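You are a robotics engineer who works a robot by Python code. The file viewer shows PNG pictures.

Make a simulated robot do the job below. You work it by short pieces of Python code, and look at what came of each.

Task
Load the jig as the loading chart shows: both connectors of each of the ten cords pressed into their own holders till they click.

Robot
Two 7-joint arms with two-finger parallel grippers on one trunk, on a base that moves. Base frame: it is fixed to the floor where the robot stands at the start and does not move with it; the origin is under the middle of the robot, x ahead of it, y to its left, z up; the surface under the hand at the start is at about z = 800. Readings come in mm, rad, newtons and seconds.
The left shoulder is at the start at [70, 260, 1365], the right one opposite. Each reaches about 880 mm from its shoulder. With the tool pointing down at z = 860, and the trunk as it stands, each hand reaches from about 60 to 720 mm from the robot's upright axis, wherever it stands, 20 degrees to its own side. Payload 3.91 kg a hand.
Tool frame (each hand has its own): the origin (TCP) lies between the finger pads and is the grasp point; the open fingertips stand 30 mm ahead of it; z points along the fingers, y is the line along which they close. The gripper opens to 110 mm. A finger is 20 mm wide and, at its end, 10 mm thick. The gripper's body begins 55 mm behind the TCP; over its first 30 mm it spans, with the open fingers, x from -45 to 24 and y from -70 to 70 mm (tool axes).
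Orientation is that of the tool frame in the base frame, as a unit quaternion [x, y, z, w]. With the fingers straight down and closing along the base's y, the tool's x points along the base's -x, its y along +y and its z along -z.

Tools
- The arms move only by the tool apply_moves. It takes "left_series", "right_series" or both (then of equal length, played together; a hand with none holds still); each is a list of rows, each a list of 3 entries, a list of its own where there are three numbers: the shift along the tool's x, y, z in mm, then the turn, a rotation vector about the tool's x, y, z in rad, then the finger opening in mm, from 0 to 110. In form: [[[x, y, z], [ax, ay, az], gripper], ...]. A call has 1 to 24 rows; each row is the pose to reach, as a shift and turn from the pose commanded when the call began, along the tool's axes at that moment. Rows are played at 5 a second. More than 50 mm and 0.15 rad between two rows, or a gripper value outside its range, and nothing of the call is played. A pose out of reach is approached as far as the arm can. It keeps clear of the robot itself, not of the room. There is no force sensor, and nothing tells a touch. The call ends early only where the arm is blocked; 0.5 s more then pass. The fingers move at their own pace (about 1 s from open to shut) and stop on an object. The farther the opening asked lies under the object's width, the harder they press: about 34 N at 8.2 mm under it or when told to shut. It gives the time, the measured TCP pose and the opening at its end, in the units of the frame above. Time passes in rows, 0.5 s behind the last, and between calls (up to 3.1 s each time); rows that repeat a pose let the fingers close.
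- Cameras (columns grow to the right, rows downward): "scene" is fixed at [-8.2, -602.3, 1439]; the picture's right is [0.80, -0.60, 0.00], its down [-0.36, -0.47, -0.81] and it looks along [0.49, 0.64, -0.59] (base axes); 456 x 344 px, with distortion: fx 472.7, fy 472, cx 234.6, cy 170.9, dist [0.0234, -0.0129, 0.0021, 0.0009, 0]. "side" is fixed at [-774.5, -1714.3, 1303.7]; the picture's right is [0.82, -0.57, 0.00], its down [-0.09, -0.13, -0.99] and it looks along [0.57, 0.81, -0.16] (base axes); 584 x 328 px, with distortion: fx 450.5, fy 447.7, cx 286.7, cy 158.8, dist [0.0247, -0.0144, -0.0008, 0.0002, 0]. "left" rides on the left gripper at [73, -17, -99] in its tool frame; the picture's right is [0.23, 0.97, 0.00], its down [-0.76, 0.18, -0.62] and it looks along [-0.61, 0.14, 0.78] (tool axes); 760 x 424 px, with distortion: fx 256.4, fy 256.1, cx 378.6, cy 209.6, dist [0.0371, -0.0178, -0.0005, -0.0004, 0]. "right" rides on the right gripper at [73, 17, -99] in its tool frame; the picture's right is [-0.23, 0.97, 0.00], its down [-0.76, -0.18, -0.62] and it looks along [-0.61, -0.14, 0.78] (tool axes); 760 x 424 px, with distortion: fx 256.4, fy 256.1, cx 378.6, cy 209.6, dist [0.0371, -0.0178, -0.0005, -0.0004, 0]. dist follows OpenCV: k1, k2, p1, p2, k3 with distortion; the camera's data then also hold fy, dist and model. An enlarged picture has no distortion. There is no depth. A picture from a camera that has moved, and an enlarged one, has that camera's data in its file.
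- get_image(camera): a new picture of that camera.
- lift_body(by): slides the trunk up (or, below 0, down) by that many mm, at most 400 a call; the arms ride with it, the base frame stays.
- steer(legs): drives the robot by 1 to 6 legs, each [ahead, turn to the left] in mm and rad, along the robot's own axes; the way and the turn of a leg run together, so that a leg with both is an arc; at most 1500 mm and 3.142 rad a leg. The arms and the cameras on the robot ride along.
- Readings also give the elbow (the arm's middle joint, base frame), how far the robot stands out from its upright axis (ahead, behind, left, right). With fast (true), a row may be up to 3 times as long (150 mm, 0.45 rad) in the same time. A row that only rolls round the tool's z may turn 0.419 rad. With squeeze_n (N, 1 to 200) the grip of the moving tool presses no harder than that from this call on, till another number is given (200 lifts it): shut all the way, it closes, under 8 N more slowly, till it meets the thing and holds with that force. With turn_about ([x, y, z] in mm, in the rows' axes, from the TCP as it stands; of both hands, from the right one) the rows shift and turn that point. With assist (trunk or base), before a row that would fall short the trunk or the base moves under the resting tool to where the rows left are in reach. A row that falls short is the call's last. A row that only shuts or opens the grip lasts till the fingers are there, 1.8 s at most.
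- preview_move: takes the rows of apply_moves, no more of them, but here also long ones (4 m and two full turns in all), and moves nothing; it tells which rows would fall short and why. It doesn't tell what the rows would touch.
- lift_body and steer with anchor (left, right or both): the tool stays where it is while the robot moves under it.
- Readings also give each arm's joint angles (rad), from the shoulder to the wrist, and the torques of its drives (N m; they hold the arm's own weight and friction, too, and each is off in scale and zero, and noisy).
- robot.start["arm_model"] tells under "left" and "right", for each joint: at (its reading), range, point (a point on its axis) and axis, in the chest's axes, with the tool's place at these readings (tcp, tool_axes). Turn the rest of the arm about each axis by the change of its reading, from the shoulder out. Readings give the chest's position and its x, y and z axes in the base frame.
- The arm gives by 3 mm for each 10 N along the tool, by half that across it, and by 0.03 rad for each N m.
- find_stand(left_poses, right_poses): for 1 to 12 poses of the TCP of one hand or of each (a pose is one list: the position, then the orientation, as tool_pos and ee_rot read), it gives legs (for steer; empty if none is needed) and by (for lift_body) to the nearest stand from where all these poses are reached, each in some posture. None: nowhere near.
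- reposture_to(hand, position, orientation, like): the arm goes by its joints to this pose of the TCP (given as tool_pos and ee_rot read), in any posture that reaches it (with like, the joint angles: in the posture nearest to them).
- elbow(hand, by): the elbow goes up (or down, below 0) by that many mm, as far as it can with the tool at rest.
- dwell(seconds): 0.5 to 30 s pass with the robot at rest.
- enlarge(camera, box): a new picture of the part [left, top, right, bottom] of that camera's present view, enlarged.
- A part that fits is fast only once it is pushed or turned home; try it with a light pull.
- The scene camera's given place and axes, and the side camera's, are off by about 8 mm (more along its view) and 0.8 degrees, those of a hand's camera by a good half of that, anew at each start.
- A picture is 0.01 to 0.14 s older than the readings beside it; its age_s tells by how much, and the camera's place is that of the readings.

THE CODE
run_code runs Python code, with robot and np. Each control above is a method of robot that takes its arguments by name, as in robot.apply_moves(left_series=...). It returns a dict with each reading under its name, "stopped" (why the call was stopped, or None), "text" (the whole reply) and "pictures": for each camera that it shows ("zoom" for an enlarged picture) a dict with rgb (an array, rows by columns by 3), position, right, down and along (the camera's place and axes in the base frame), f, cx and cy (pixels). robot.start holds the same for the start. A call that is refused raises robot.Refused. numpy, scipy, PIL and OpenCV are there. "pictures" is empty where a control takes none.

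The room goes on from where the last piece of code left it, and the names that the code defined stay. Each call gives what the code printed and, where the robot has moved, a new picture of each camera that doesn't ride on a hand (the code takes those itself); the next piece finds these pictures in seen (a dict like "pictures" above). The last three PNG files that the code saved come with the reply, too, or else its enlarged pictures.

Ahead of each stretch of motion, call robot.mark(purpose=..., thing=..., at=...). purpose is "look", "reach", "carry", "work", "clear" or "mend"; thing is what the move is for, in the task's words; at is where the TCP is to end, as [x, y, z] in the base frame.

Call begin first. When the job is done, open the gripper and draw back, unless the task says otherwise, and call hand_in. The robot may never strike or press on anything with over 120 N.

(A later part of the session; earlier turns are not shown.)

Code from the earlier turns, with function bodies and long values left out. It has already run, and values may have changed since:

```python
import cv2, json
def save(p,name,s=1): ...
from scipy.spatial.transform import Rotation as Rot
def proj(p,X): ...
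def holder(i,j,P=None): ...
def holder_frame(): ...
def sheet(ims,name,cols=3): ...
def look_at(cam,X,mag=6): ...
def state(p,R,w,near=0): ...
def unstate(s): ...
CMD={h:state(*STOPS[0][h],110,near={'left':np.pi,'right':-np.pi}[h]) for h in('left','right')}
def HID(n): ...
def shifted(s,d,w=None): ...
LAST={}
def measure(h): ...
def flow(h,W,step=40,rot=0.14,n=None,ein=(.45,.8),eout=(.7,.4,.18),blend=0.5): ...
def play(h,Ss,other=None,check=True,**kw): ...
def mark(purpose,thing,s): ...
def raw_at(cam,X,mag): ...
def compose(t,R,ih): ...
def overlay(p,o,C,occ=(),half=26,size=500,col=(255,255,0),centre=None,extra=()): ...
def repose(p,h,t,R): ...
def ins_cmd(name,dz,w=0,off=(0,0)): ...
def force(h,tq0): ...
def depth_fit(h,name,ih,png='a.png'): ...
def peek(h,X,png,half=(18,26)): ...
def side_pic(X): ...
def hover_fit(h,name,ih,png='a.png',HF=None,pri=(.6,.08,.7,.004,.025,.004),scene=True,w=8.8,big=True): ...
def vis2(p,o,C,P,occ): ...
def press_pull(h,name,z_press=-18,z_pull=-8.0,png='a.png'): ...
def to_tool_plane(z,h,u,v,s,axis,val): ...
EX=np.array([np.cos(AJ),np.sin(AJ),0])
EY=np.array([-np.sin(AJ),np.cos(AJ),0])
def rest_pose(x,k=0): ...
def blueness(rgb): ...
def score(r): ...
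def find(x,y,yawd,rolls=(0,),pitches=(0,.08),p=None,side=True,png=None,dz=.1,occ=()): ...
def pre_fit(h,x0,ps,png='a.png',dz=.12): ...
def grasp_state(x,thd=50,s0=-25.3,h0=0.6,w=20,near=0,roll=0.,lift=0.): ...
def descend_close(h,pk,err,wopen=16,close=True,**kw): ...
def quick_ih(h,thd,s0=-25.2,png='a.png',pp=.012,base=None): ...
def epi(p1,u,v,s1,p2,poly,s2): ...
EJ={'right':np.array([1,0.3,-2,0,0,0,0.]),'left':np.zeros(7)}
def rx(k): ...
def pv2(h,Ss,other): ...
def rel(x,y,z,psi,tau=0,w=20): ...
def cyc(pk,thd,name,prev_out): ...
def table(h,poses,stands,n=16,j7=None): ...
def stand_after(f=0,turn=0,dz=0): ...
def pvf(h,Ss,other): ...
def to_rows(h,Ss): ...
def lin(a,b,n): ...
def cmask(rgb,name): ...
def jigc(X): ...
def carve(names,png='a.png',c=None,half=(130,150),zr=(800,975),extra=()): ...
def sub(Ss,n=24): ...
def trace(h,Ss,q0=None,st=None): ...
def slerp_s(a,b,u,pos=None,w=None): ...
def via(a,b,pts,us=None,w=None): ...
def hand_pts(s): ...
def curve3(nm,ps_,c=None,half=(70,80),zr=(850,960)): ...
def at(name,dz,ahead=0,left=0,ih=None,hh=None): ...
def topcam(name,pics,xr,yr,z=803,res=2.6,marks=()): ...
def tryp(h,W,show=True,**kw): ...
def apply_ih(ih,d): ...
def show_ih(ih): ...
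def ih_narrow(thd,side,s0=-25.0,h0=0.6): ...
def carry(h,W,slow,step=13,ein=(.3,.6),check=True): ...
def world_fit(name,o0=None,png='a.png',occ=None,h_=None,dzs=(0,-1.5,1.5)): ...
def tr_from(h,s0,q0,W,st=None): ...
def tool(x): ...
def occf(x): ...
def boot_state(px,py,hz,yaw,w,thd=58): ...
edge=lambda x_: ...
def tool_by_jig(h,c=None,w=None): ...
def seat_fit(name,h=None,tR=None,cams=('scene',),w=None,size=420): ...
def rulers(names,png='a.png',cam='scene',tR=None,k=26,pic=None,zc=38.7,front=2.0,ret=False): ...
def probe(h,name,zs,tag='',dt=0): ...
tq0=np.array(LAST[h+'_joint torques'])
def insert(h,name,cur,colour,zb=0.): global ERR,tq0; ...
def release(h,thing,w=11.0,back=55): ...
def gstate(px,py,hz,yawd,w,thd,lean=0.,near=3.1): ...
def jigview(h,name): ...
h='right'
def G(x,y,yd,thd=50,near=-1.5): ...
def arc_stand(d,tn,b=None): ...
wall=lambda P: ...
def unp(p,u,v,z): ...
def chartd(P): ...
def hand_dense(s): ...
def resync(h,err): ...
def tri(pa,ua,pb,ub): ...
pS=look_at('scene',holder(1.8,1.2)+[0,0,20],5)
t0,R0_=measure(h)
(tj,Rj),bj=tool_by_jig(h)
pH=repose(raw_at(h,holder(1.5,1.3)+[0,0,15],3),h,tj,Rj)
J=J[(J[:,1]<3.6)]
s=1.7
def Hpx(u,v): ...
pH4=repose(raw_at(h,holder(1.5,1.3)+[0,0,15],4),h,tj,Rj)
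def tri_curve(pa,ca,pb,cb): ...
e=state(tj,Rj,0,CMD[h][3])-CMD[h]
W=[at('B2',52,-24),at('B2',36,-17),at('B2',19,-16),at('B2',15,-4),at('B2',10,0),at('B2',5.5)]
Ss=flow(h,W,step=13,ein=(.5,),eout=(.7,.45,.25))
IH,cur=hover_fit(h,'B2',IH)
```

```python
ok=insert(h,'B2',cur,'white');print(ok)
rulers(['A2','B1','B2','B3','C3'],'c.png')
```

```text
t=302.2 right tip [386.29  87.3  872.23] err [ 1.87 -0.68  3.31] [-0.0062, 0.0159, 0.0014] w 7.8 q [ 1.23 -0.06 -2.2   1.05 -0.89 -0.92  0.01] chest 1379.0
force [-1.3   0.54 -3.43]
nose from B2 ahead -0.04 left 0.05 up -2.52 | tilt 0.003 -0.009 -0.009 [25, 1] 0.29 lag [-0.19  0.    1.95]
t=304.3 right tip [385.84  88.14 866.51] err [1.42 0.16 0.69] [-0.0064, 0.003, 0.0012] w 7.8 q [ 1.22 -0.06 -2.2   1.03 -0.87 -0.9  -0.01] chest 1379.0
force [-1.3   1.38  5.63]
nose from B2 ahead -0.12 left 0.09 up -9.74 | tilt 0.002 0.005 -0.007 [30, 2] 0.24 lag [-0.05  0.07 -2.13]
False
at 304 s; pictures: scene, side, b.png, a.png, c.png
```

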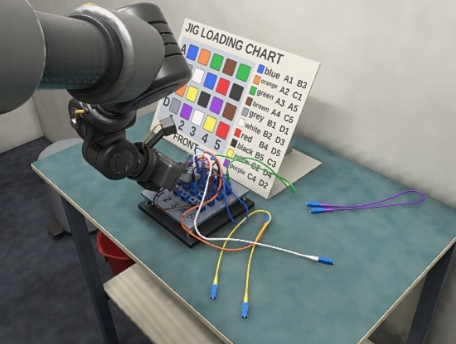

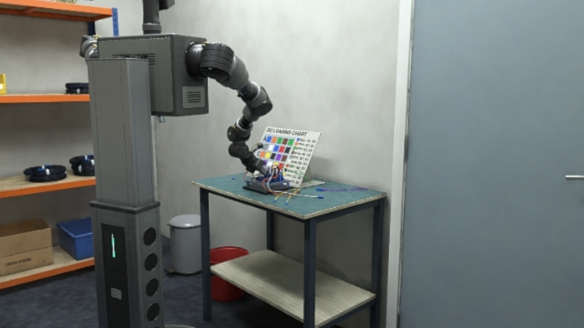

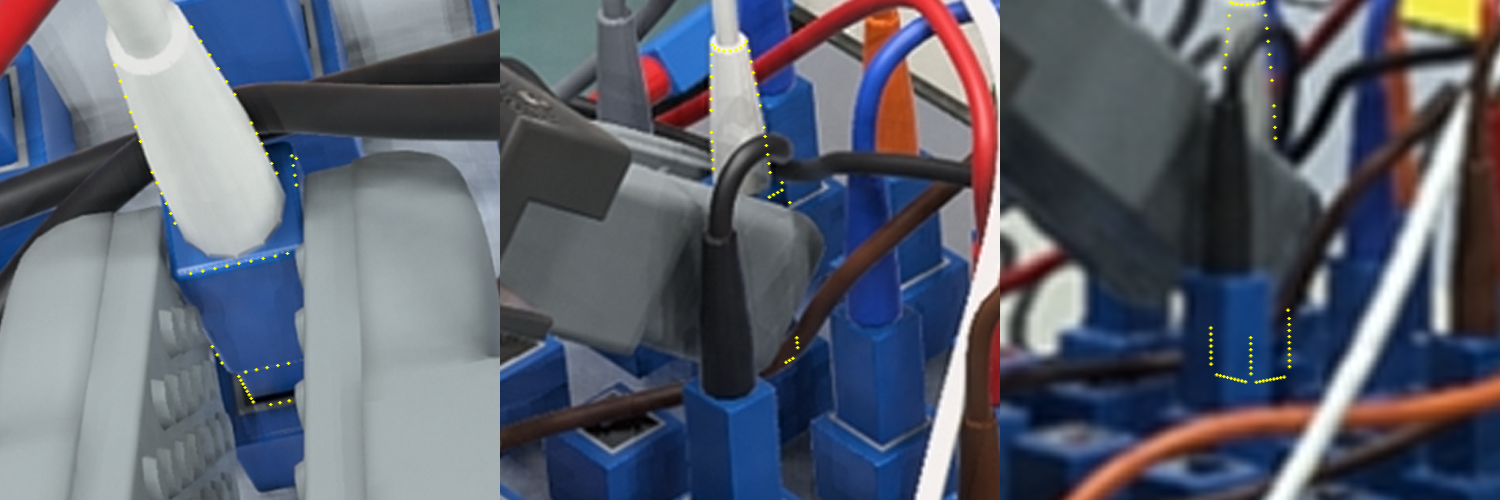

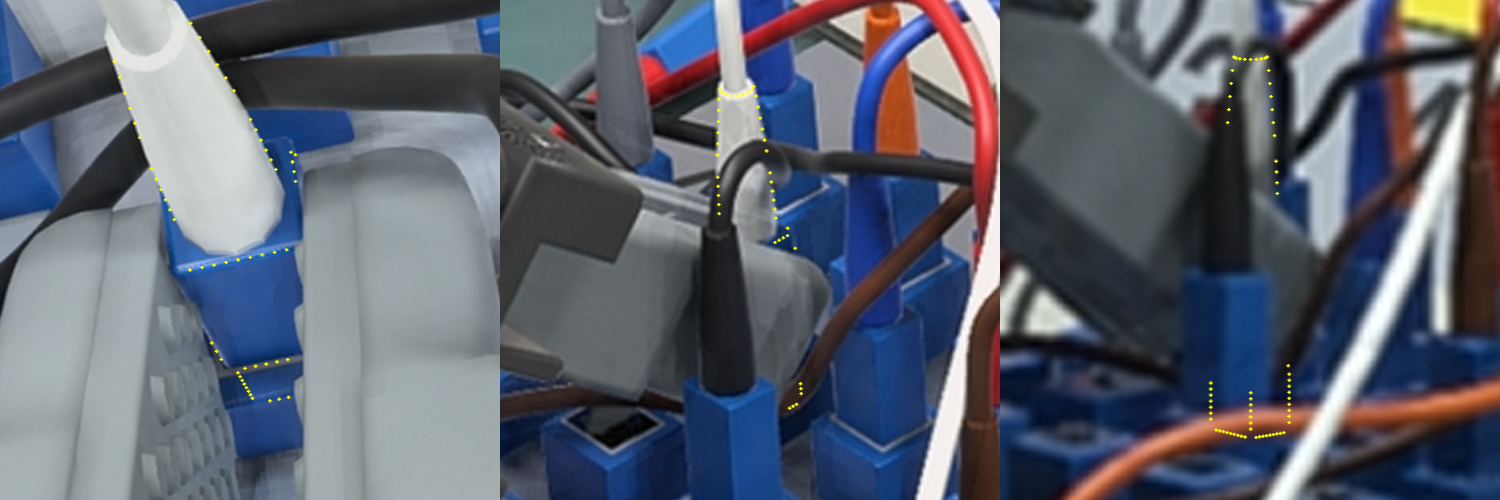

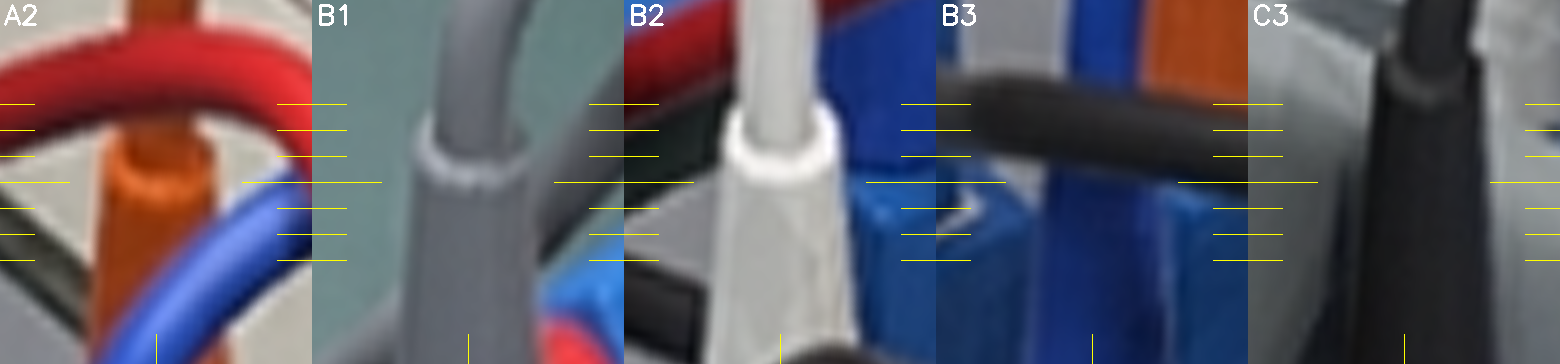

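```python
def boxes(p,names,size=700,half=40,cen=None):
    ims=[]
    for n in names: ims.append(overlay(p,holder(*HID(n))+[0,0,-10.3],holder_frame(),half=half,size=size,centre=holder(*HID(n))+[0,0,18]))
    return ims
pS=look_at('scene',holder(1.6,1.6)+[0,0,20],6);pD=look_at('side',holder(1.6,1.6)+[0,0,20],6)
sheet(boxes(pS,['C3','B3'],half=32)+boxes(pD,['C3','B3'],half=32),'a.png',cols=2)
t0,R0_=measure(h);pH=raw_at(h,holder(1.5,1.6)+[0,0,20],3);save(pH,'b.png',2)
```

```text
Traceback (most recent call last):
  File "code186", line 3, in boxes
    for n in names: ims.append(overlay(p,holder(*HID(n))+[0,0,-10.3],holder_frame(),half=half,size=size,centre=holder(*HID(n))+[0,0,18]))
                               ~~~~~~~^^^^^^^^^^^^^^^^^^^^^^^^^^^^^^^^^^^^^^^^^^^^^^^^^^^^^^^^^^^^^^^^^^^^^^^^^^^^^^^^^^^^^^^^^^^^^^^^^^
  File "code33", line 44, in overlay
    P=model_pts(C.T@(p['position']-o))[0];v=vis2(p,o,C,P,occ)
      ~~~~~~~~~^^^^^^^^^^^^^^^^^^^^^^^
  File "code33", line 4, in model_pts
    D=D or DIM;P,T,ID=samples(D,n);L=D['ln']+D['lb'];P=list(P);T=list(T)
                      ~~~~~~~^^^^^
  File "code15", line 26, in samples
    for bi,(lo,hi) in enumerate(boxes(D)):
                                ~~~~~^^^
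TypeError: boxes() missing 1 required positional argument: 'names'
at 304 s; pictures: 2306_zoom.png, 2308_zoom.png
```

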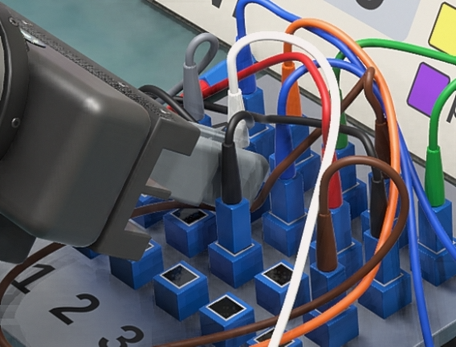

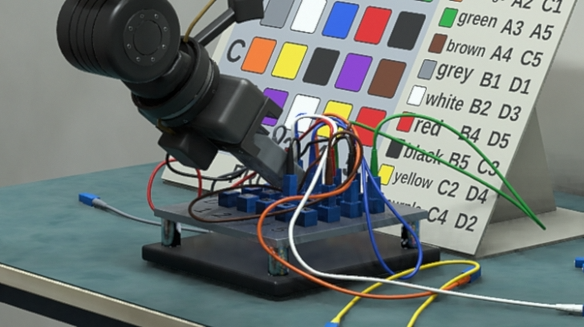

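```python
import linecache
L=linecache.getlines('code15');i=[k for k,l in enumerate(L) if l.startswith('def boxes')][0];exec(''.join(L[i:i+3]))
def seat_ov(p,names,size=520,half=32):
    return [overlay(p,holder(*HID(n))+[0,0,-10.3],holder_frame(),half=half,size=size,centre=holder(*HID(n))+[0,0,18]) for n in names]
sheet(seat_ov(pS,['C3','B3','B2'])+seat_ov(pD,['C3','B3','B2']),'a.png',cols=3)
pH=raw_at(h,holder(1.5,1.6)+[0,0,20],3);save(pH,'b.png',2)
```

```text
at 304 s; pictures: a.png, b.png
```

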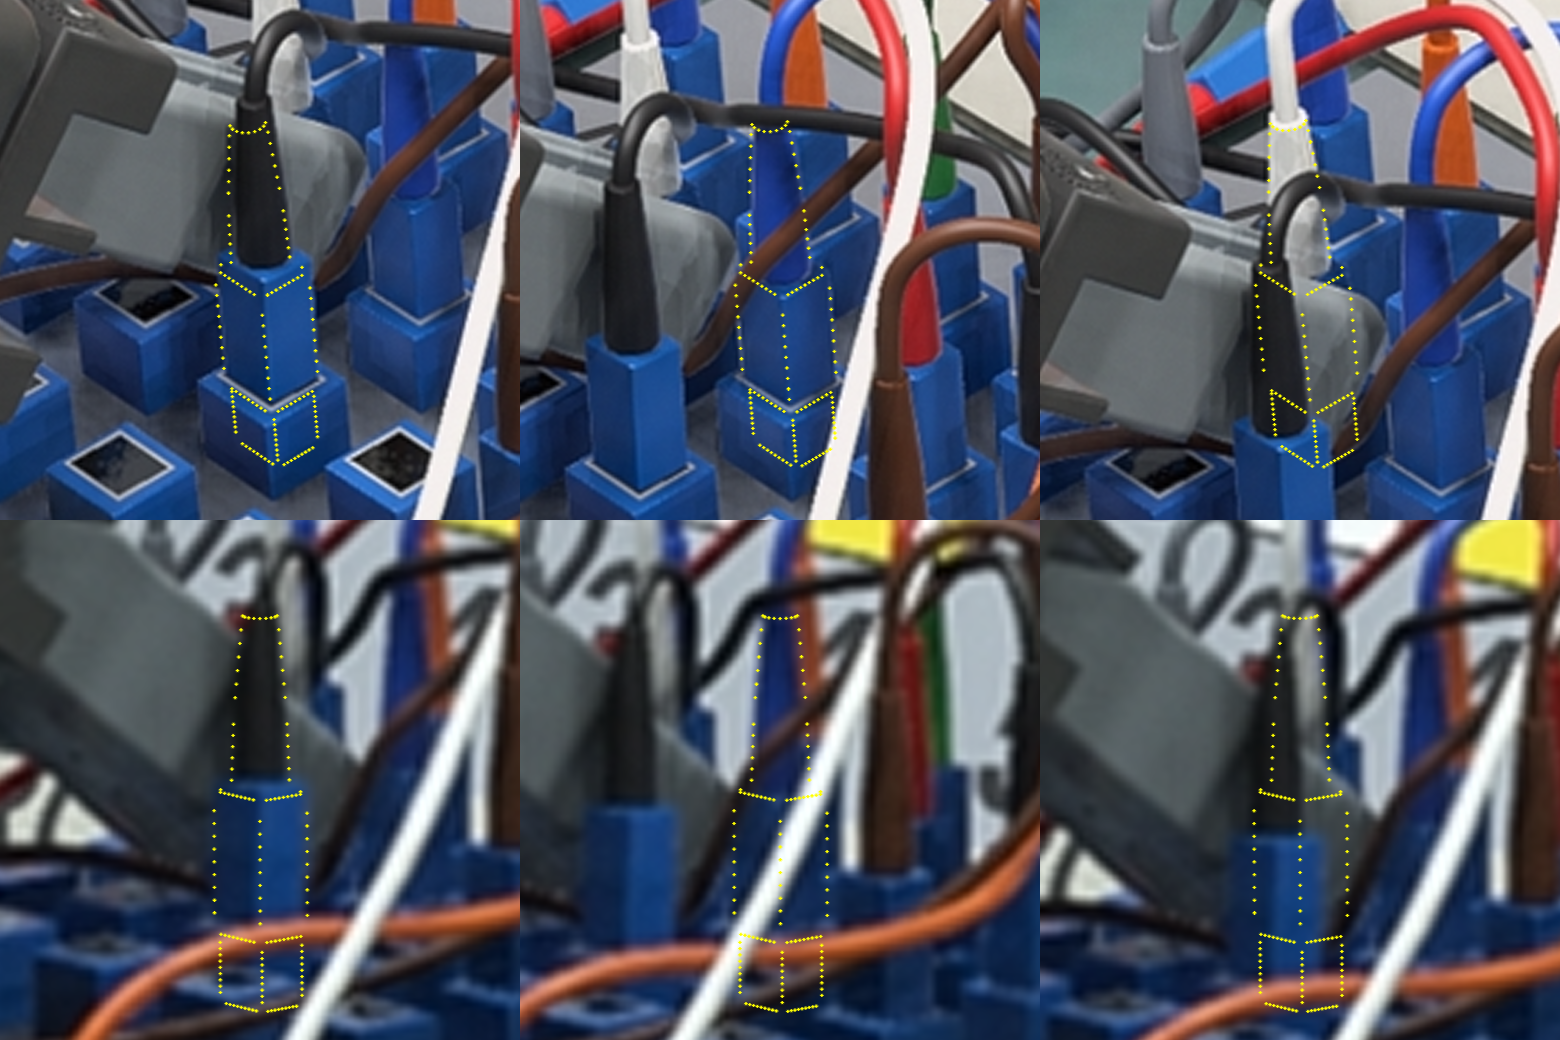

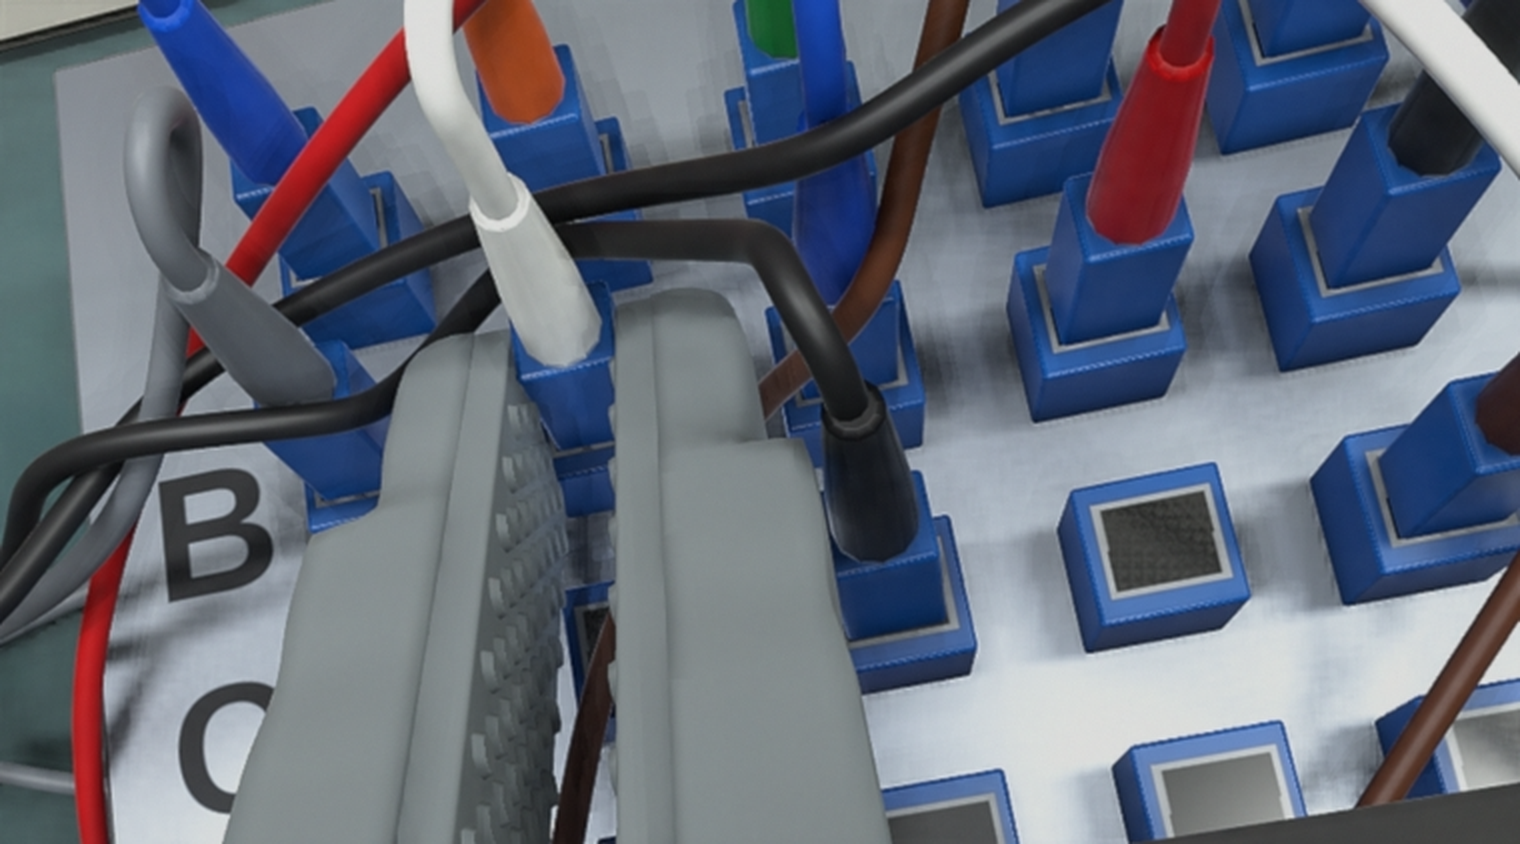

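```python
r=play(h,[ins_cmd('B2',z) for z in(-12,-16,-19.5,-19.5)],check=False);print('force',force(h,tq0))
d,c=depth_fit(h,'B2',IH,'a.png')
rulers(['A2','B1','B2','B3','C3'],'c.png')
```

```text
t=305.2 right tip [387.19  87.87 864.64] err [ 2.77 -0.12 10.72] [-0.0078, 0.0319, 0.0021] w 7.8 q [ 1.2  -0.08 -2.22  1.   -0.85 -0.92 -0.02] chest 1380.2
force [  0.34   2.65 -15.61]
nose from B2 ahead 0.08 left 0.11 up -9.98 | tilt 0.003 -0.024 -0.010 [29] 0.21 lag [-0.33  0.05  9.43]
at 305 s; pictures: scene, side, a.png, c.png
```

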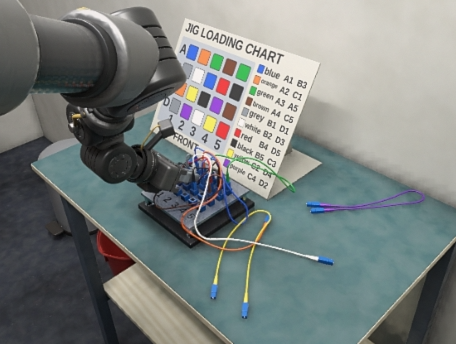

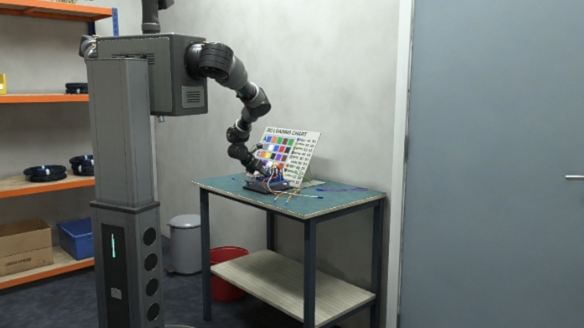

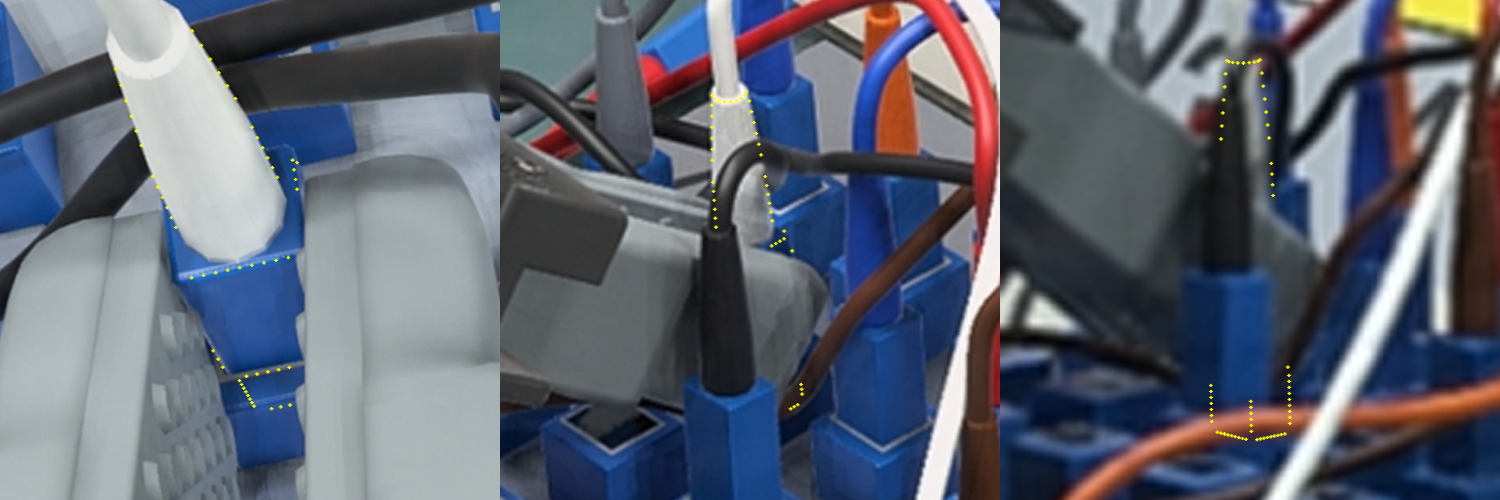

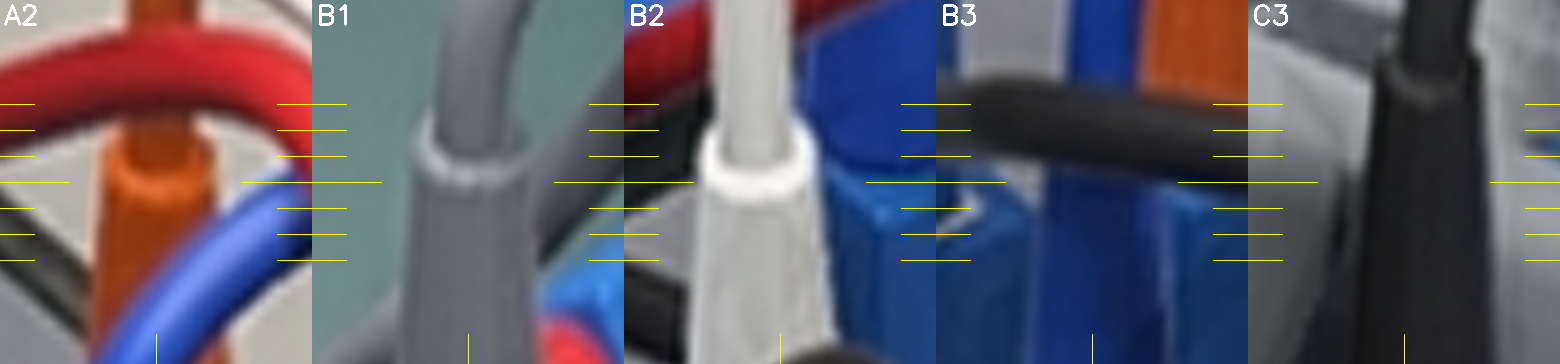

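```python
r=play(h,[ins_cmd('B2',z) for z in(-14,-9.5,-7.2)],check=False);print('force',force(h,tq0))
d,c=depth_fit(h,'B2',IH,'a.png')
rulers(['A2','B1','B2','B3','C3'],'c.png')
x2,ps2=find(478,-215,-55,rolls=(0,1.57),png='b.png')
```

```text
t=306.2 right tip [386.65  87.62 867.02] err [ 2.23 -0.36  0.8 ] [-0.0024, 0.001, 0.0019] w 7.8 q [ 1.22 -0.06 -2.2   1.03 -0.87 -0.91 -0.01] chest 1379.0
force [-2.38 -0.55  9.35]
nose from B2 ahead -0.15 left 0.12 up -9.41 | tilt 0.004 0.006 -0.006 [28] 0.19 lag [-0.05  0.07 -2.19]
conn [ 482.03 -217.75] yaw -56.2 dz 0.0 pitch 1.3 roll 90.9 [159, 154] 0.45
at 306 s; pictures: scene, side, a.png, c.png, b.png
```

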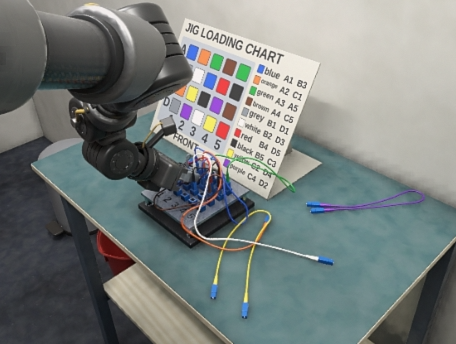

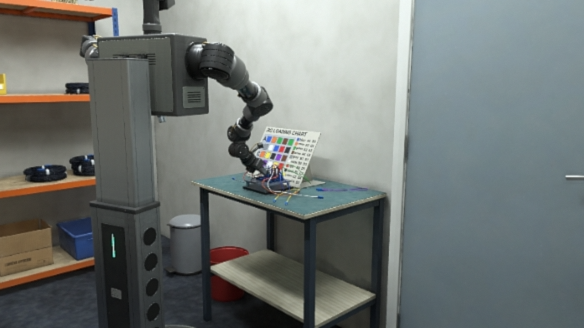

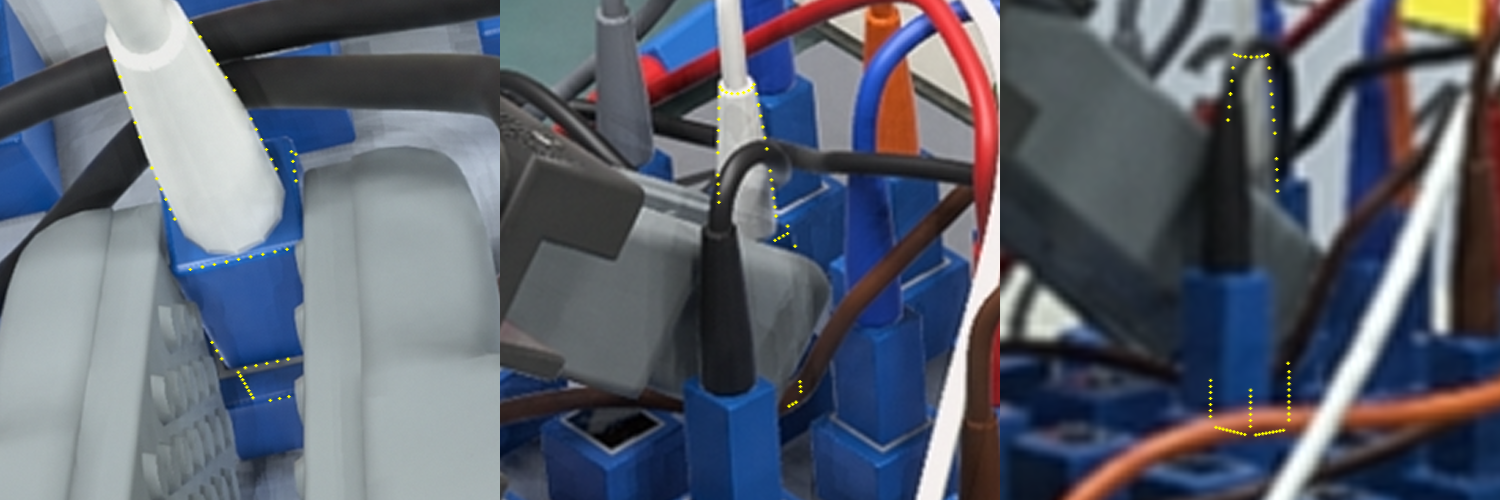

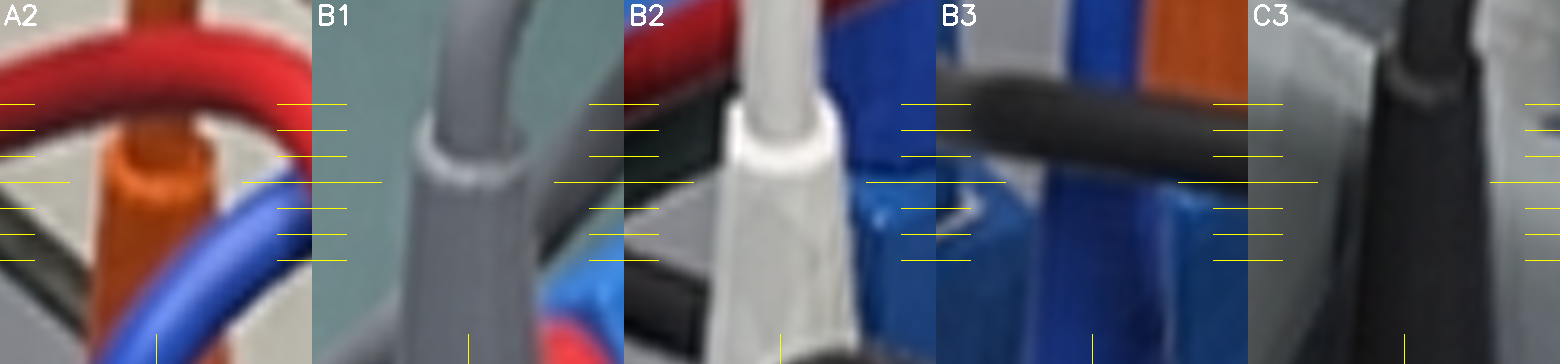

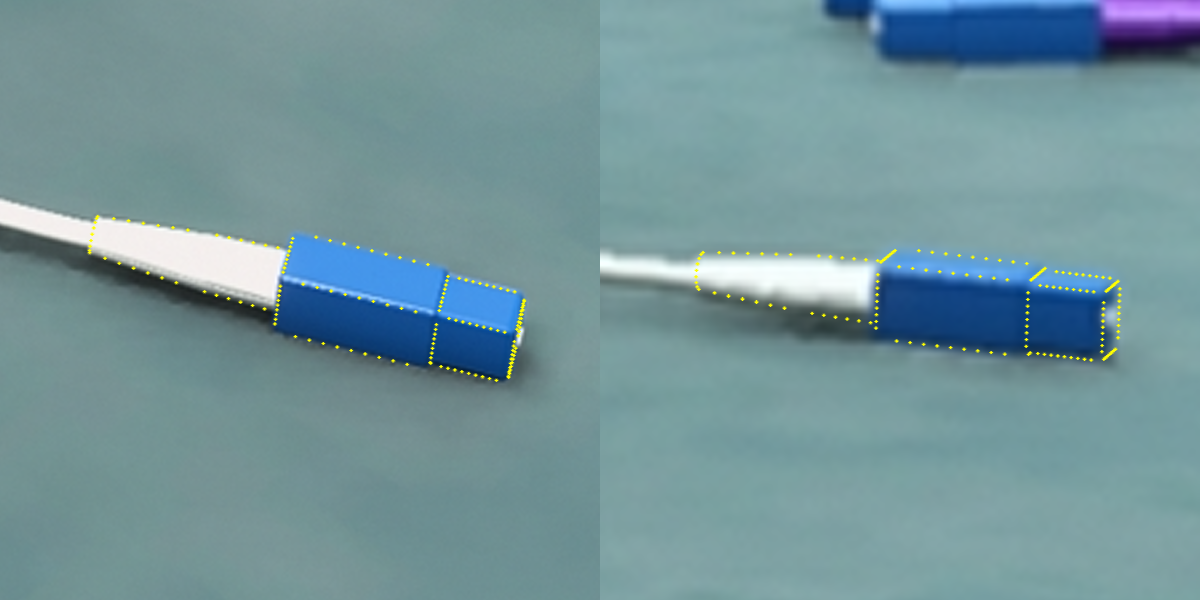

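```python
r=play(h,[ins_cmd('B2',-6.3)],check=False);print('force',force(h,tq0))
d,c=depth_fit(h,'B2',IH,'a.png')
rulers(['A2','B1','B2','B3','C3'],'c.png')
```

```text
t=306.5 right tip [386.7   87.66 867.44] err [ 2.28 -0.33  0.32] [-0.0025, 0.0013, 0.0022] w 7.8 q [ 1.22 -0.06 -2.2   1.03 -0.87 -0.91 -0.01] chest 1379.2
force [0.24 0.48 7.68]
nose from B2 ahead -0.14 left 0.13 up -8.97 | tilt 0.004 0.006 -0.006 [27] 0.29 lag [-0.05  0.07 -2.65]
at 307 s; pictures: scene, side, a.png, c.png
```

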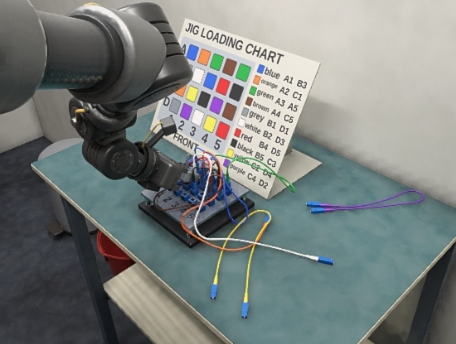

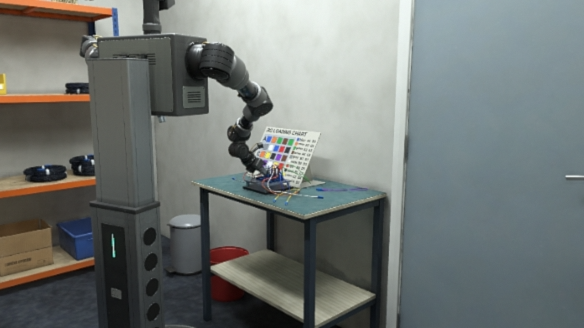

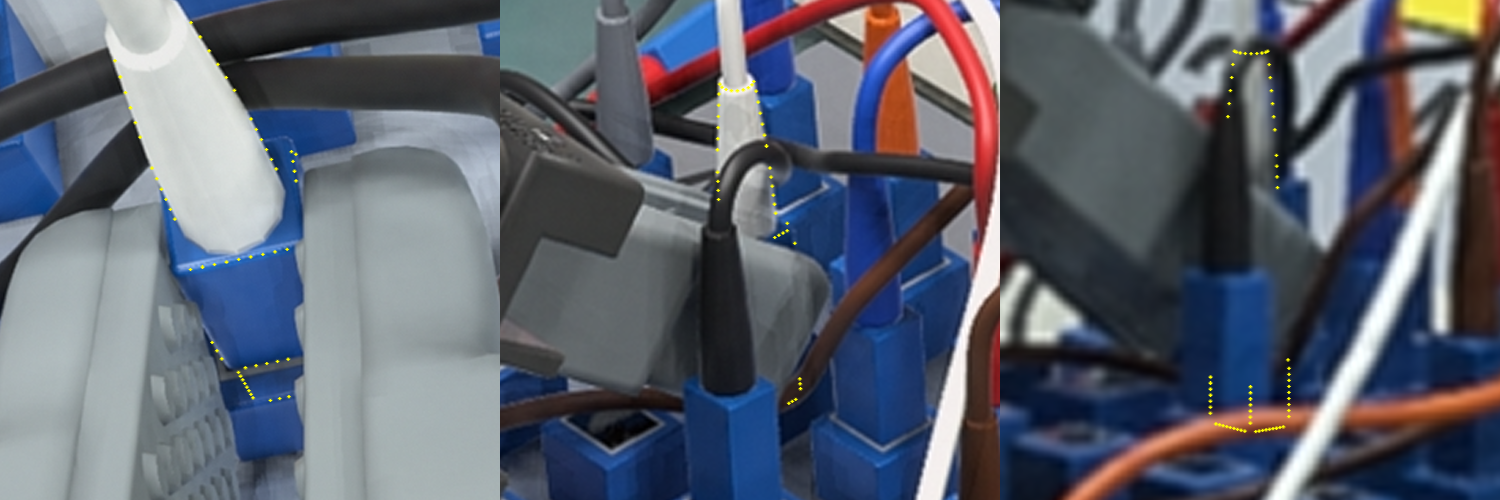

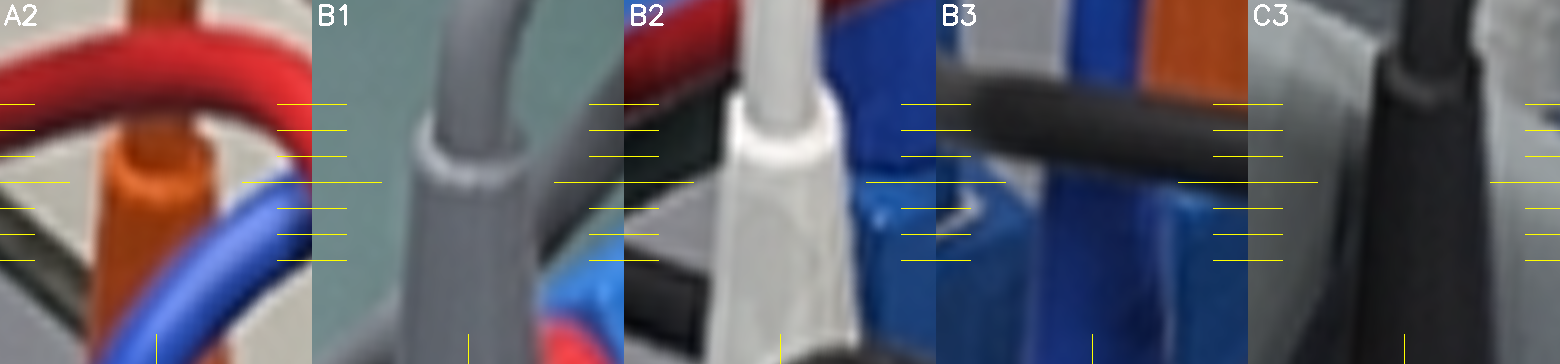

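```python
mark('mend','white connector in B2',ins_cmd('B2',-7))
a=ins_cmd('B2',-8.8);b1=shifted(a,0,11.0);b2=shifted(a,[0,0,3.0],11.0);b3=shifted(b2,0,0)
r=play(h,[a,b1,b2,b3],check=False)
IH=(IH[0]+3.0*IH[1][:,0],IH[1])
r=play(h,[shifted(b3,[0,0,z]) for z in(4,9,12.5,14)],check=False)
IH,cur=hover_fit(h,'B2',IH,pri=(1.0,0.1,1.0,0.004,0.04,0.004))
```

```text
t=307.7 right tip [386.83  88.21 866.9 ] err [ 2.41  0.22 -0.72] [0.0029, 0.003, 0.0004] w 7.8 q [ 1.22 -0.06 -2.2   1.04 -0.87 -0.91 -0.02] chest 1379.2
t=308.8 right tip [385.83  88.54 882.13] err [1.41 0.55 0.51] [0.0029, 0.0105, 0.0018] w 7.8 q [ 1.24 -0.04 -2.17  1.09 -0.92 -0.93  0.01] chest 1379.1
tool corr [-0.48 -0.31  0.48] [-0.0005, -0.0, -0.0001] [17, 1] 0.46
in hand d [-2.71  0.02 -0.09] [-0.001, -0.002, 0.006] depth 0.32 [57, 38, 45] 0.39 slant 51.20 deg, finger corner s -24.77 h 1.06, nose y 0.01, yaw 0.08 roll 0.10
NOSE from B2 ahead 0.18 left 1.21 up 6.73 | tilt about ahead -0.003 left -0.001 up 0.001
at 309 s; pictures: scene, side, a.png, b.png
```

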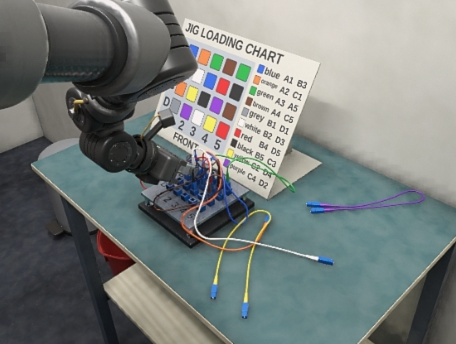

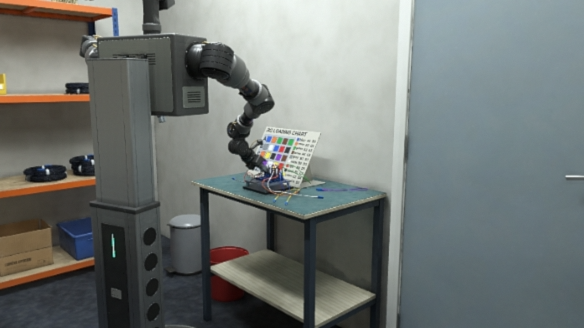

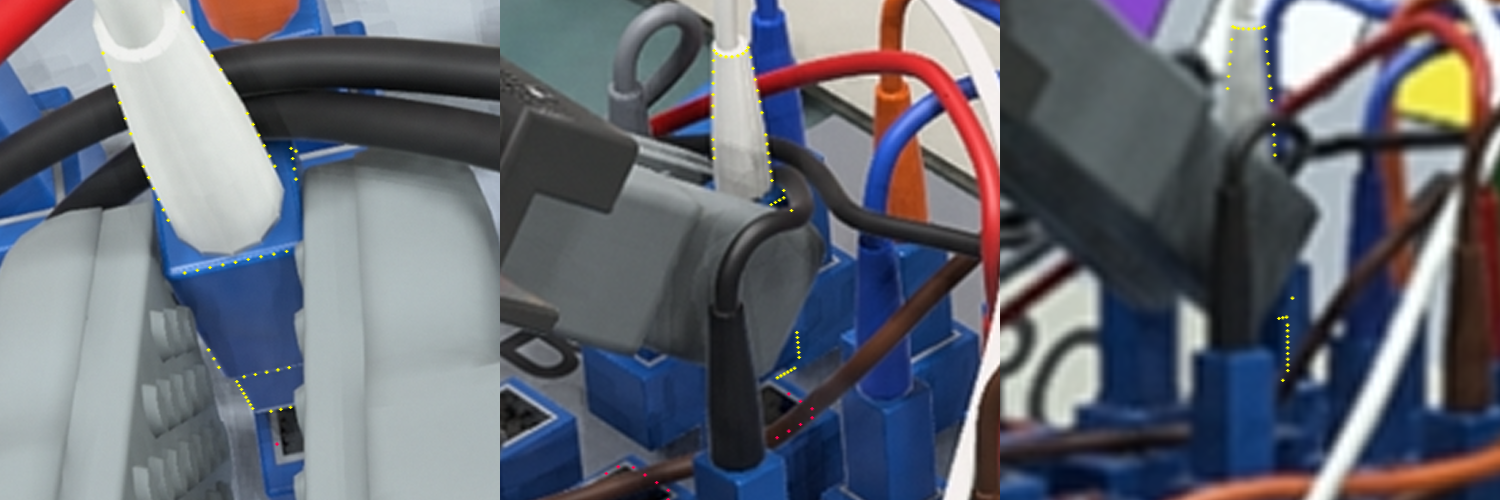

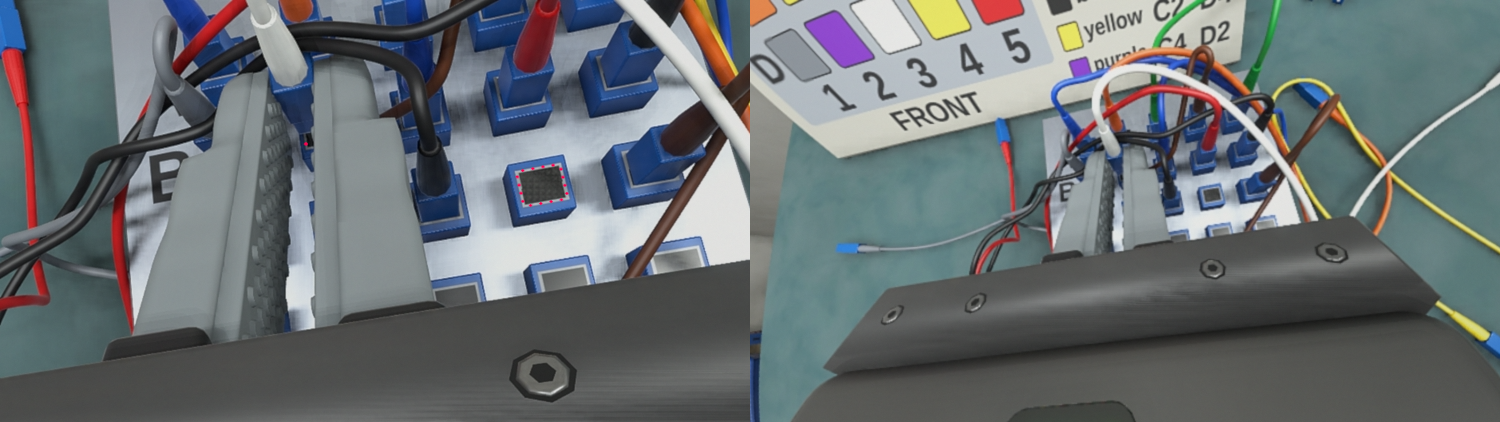

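```python
ERR=cur-CMD[h];ERR[6]=0;tq0=np.array(LAST[h+'_joint torques'])
r=play(h,[ins_cmd('B2',z) for z in(3.9,1.2,-0.8,-2.8,-4.5)],check=False);print('force',force(h,tq0))
d,c=depth_fit(h,'B2',IH,'a.png')
if d[2]<-1.7 and np.hypot(d[0],d[1])<0.8:
    a=ins_cmd('B2',-8.0);b1=shifted(a,0,11.0);b2=shifted(a,[0,0,5.0],11.0)
    r=play(h,[ins_cmd('B2',-7),ins_cmd('B2',-9),a,a,b1,b2],check=False)
    rulers(['B2'],'c.png');sheet(seat_ov(look_at('scene',holder(1,1)+[0,0,20],6),['B2'],size=700)+[cv2.resize(raw_at(h,holder(1,1)+[0,0,22],5)['rgb'][:,168:592],(700,700))],'b.png')
```

```text
t=310.1 right tip [386.15  87.6  872.56] err [1.72 0.88 2.16] [0.0022, 0.0176, -0.0008] w 7.8 q [ 1.23 -0.05 -2.19  1.06 -0.88 -0.93 -0.01] chest 1379.2
force [ 0.12 -0.93 -4.54]
nose from B2 ahead -0.04 left -0.12 up -2.20 | tilt -0.003 -0.007 -0.000 [21, 2] 0.5 lag [-0.15 -0.09  2.28]
t=311.7 right tip [384.52  87.24 874.46] err [0.09 0.52 2.57] [-0.0041, 0.0084, 0.0001] w 10.7 q [ 1.23 -0.05 -2.18  1.06 -0.89 -0.93 -0.01] chest 1379.1
at 312 s; pictures: scene, side, a.png, c.png, b.png
```

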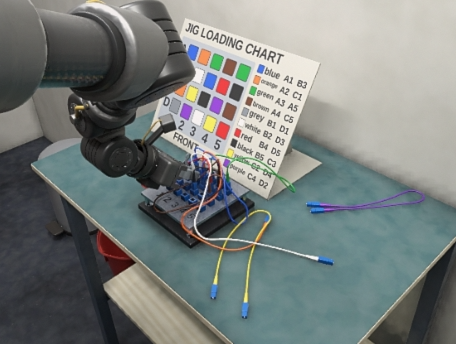

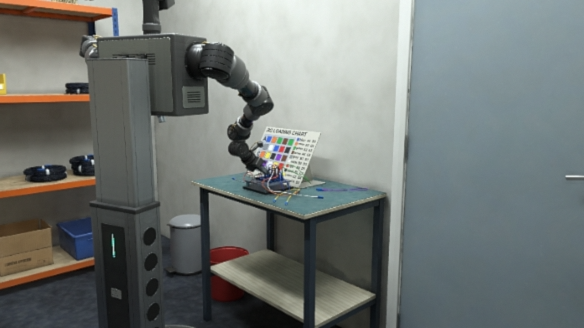

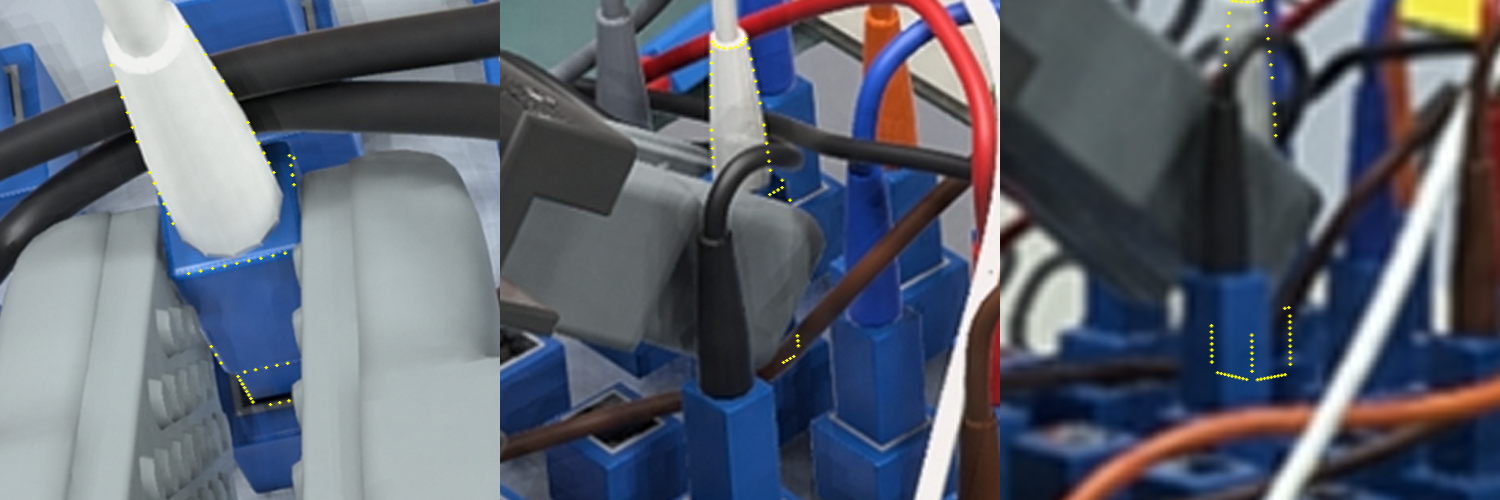

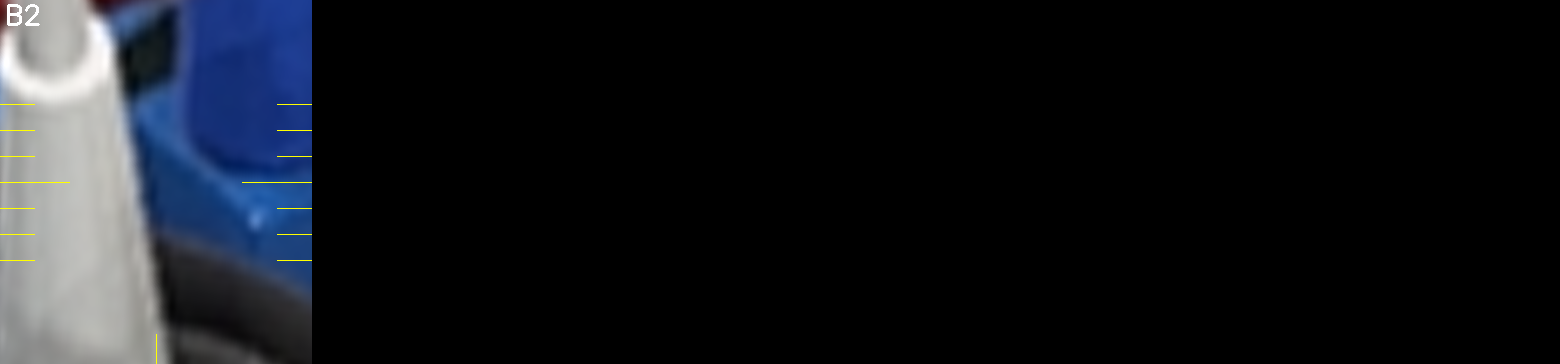

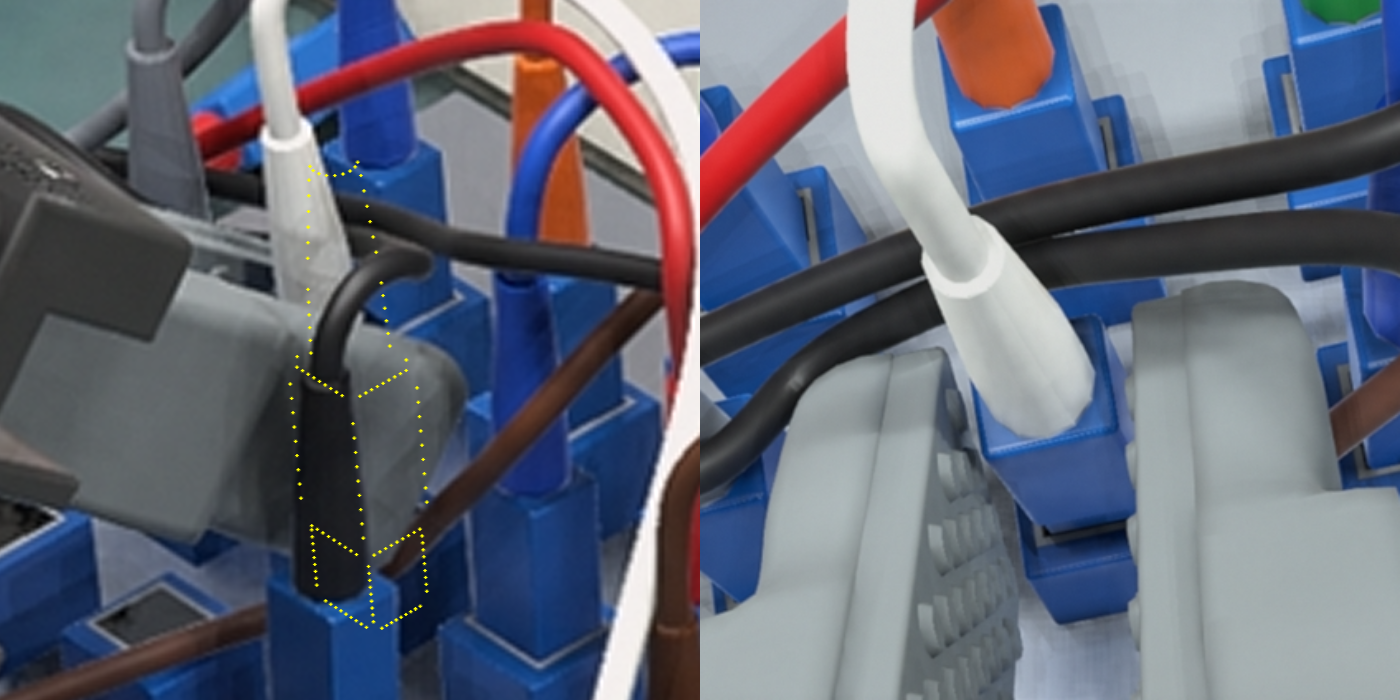

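```python
t0,R0_=measure(h)
Cc=Rot.from_rotvec(-EY*0.07).as_matrix()@holder_frame();oc=holder(1,1)+[0,0,-5.5]
print('top lean',(-Cc[:,0])@EX)
ih0=(R0_.T@(oc-t0-[-.5,-.3,.5]),R0_.T@Cc)
IH1,cur1=hover_fit(h,'B2',ih0,pri=(2.0,0.8,1.5,0.02,0.08,0.03),w=11.5)
```

```text
top lean -0.06994284733753278
tool corr [ 0.13 -0.69 -1.48] [0.0002, 0.0002, 0.0003] [31, 1] 0.2
in hand d [-3.66 -0.24  1.5 ] [0.002, 0.006, 0.007] depth 1.19 [77, 29, 35] 0.5 slant 46.73 deg, finger corner s -25.78 h -1.11, nose y -0.02, yaw 0.38 roll 0.40
NOSE from B2 ahead -0.62 left -0.24 up -5.03 | tilt about ahead -0.007 left -0.076 up -0.001
at 312 s; pictures: a.png, b.png
```

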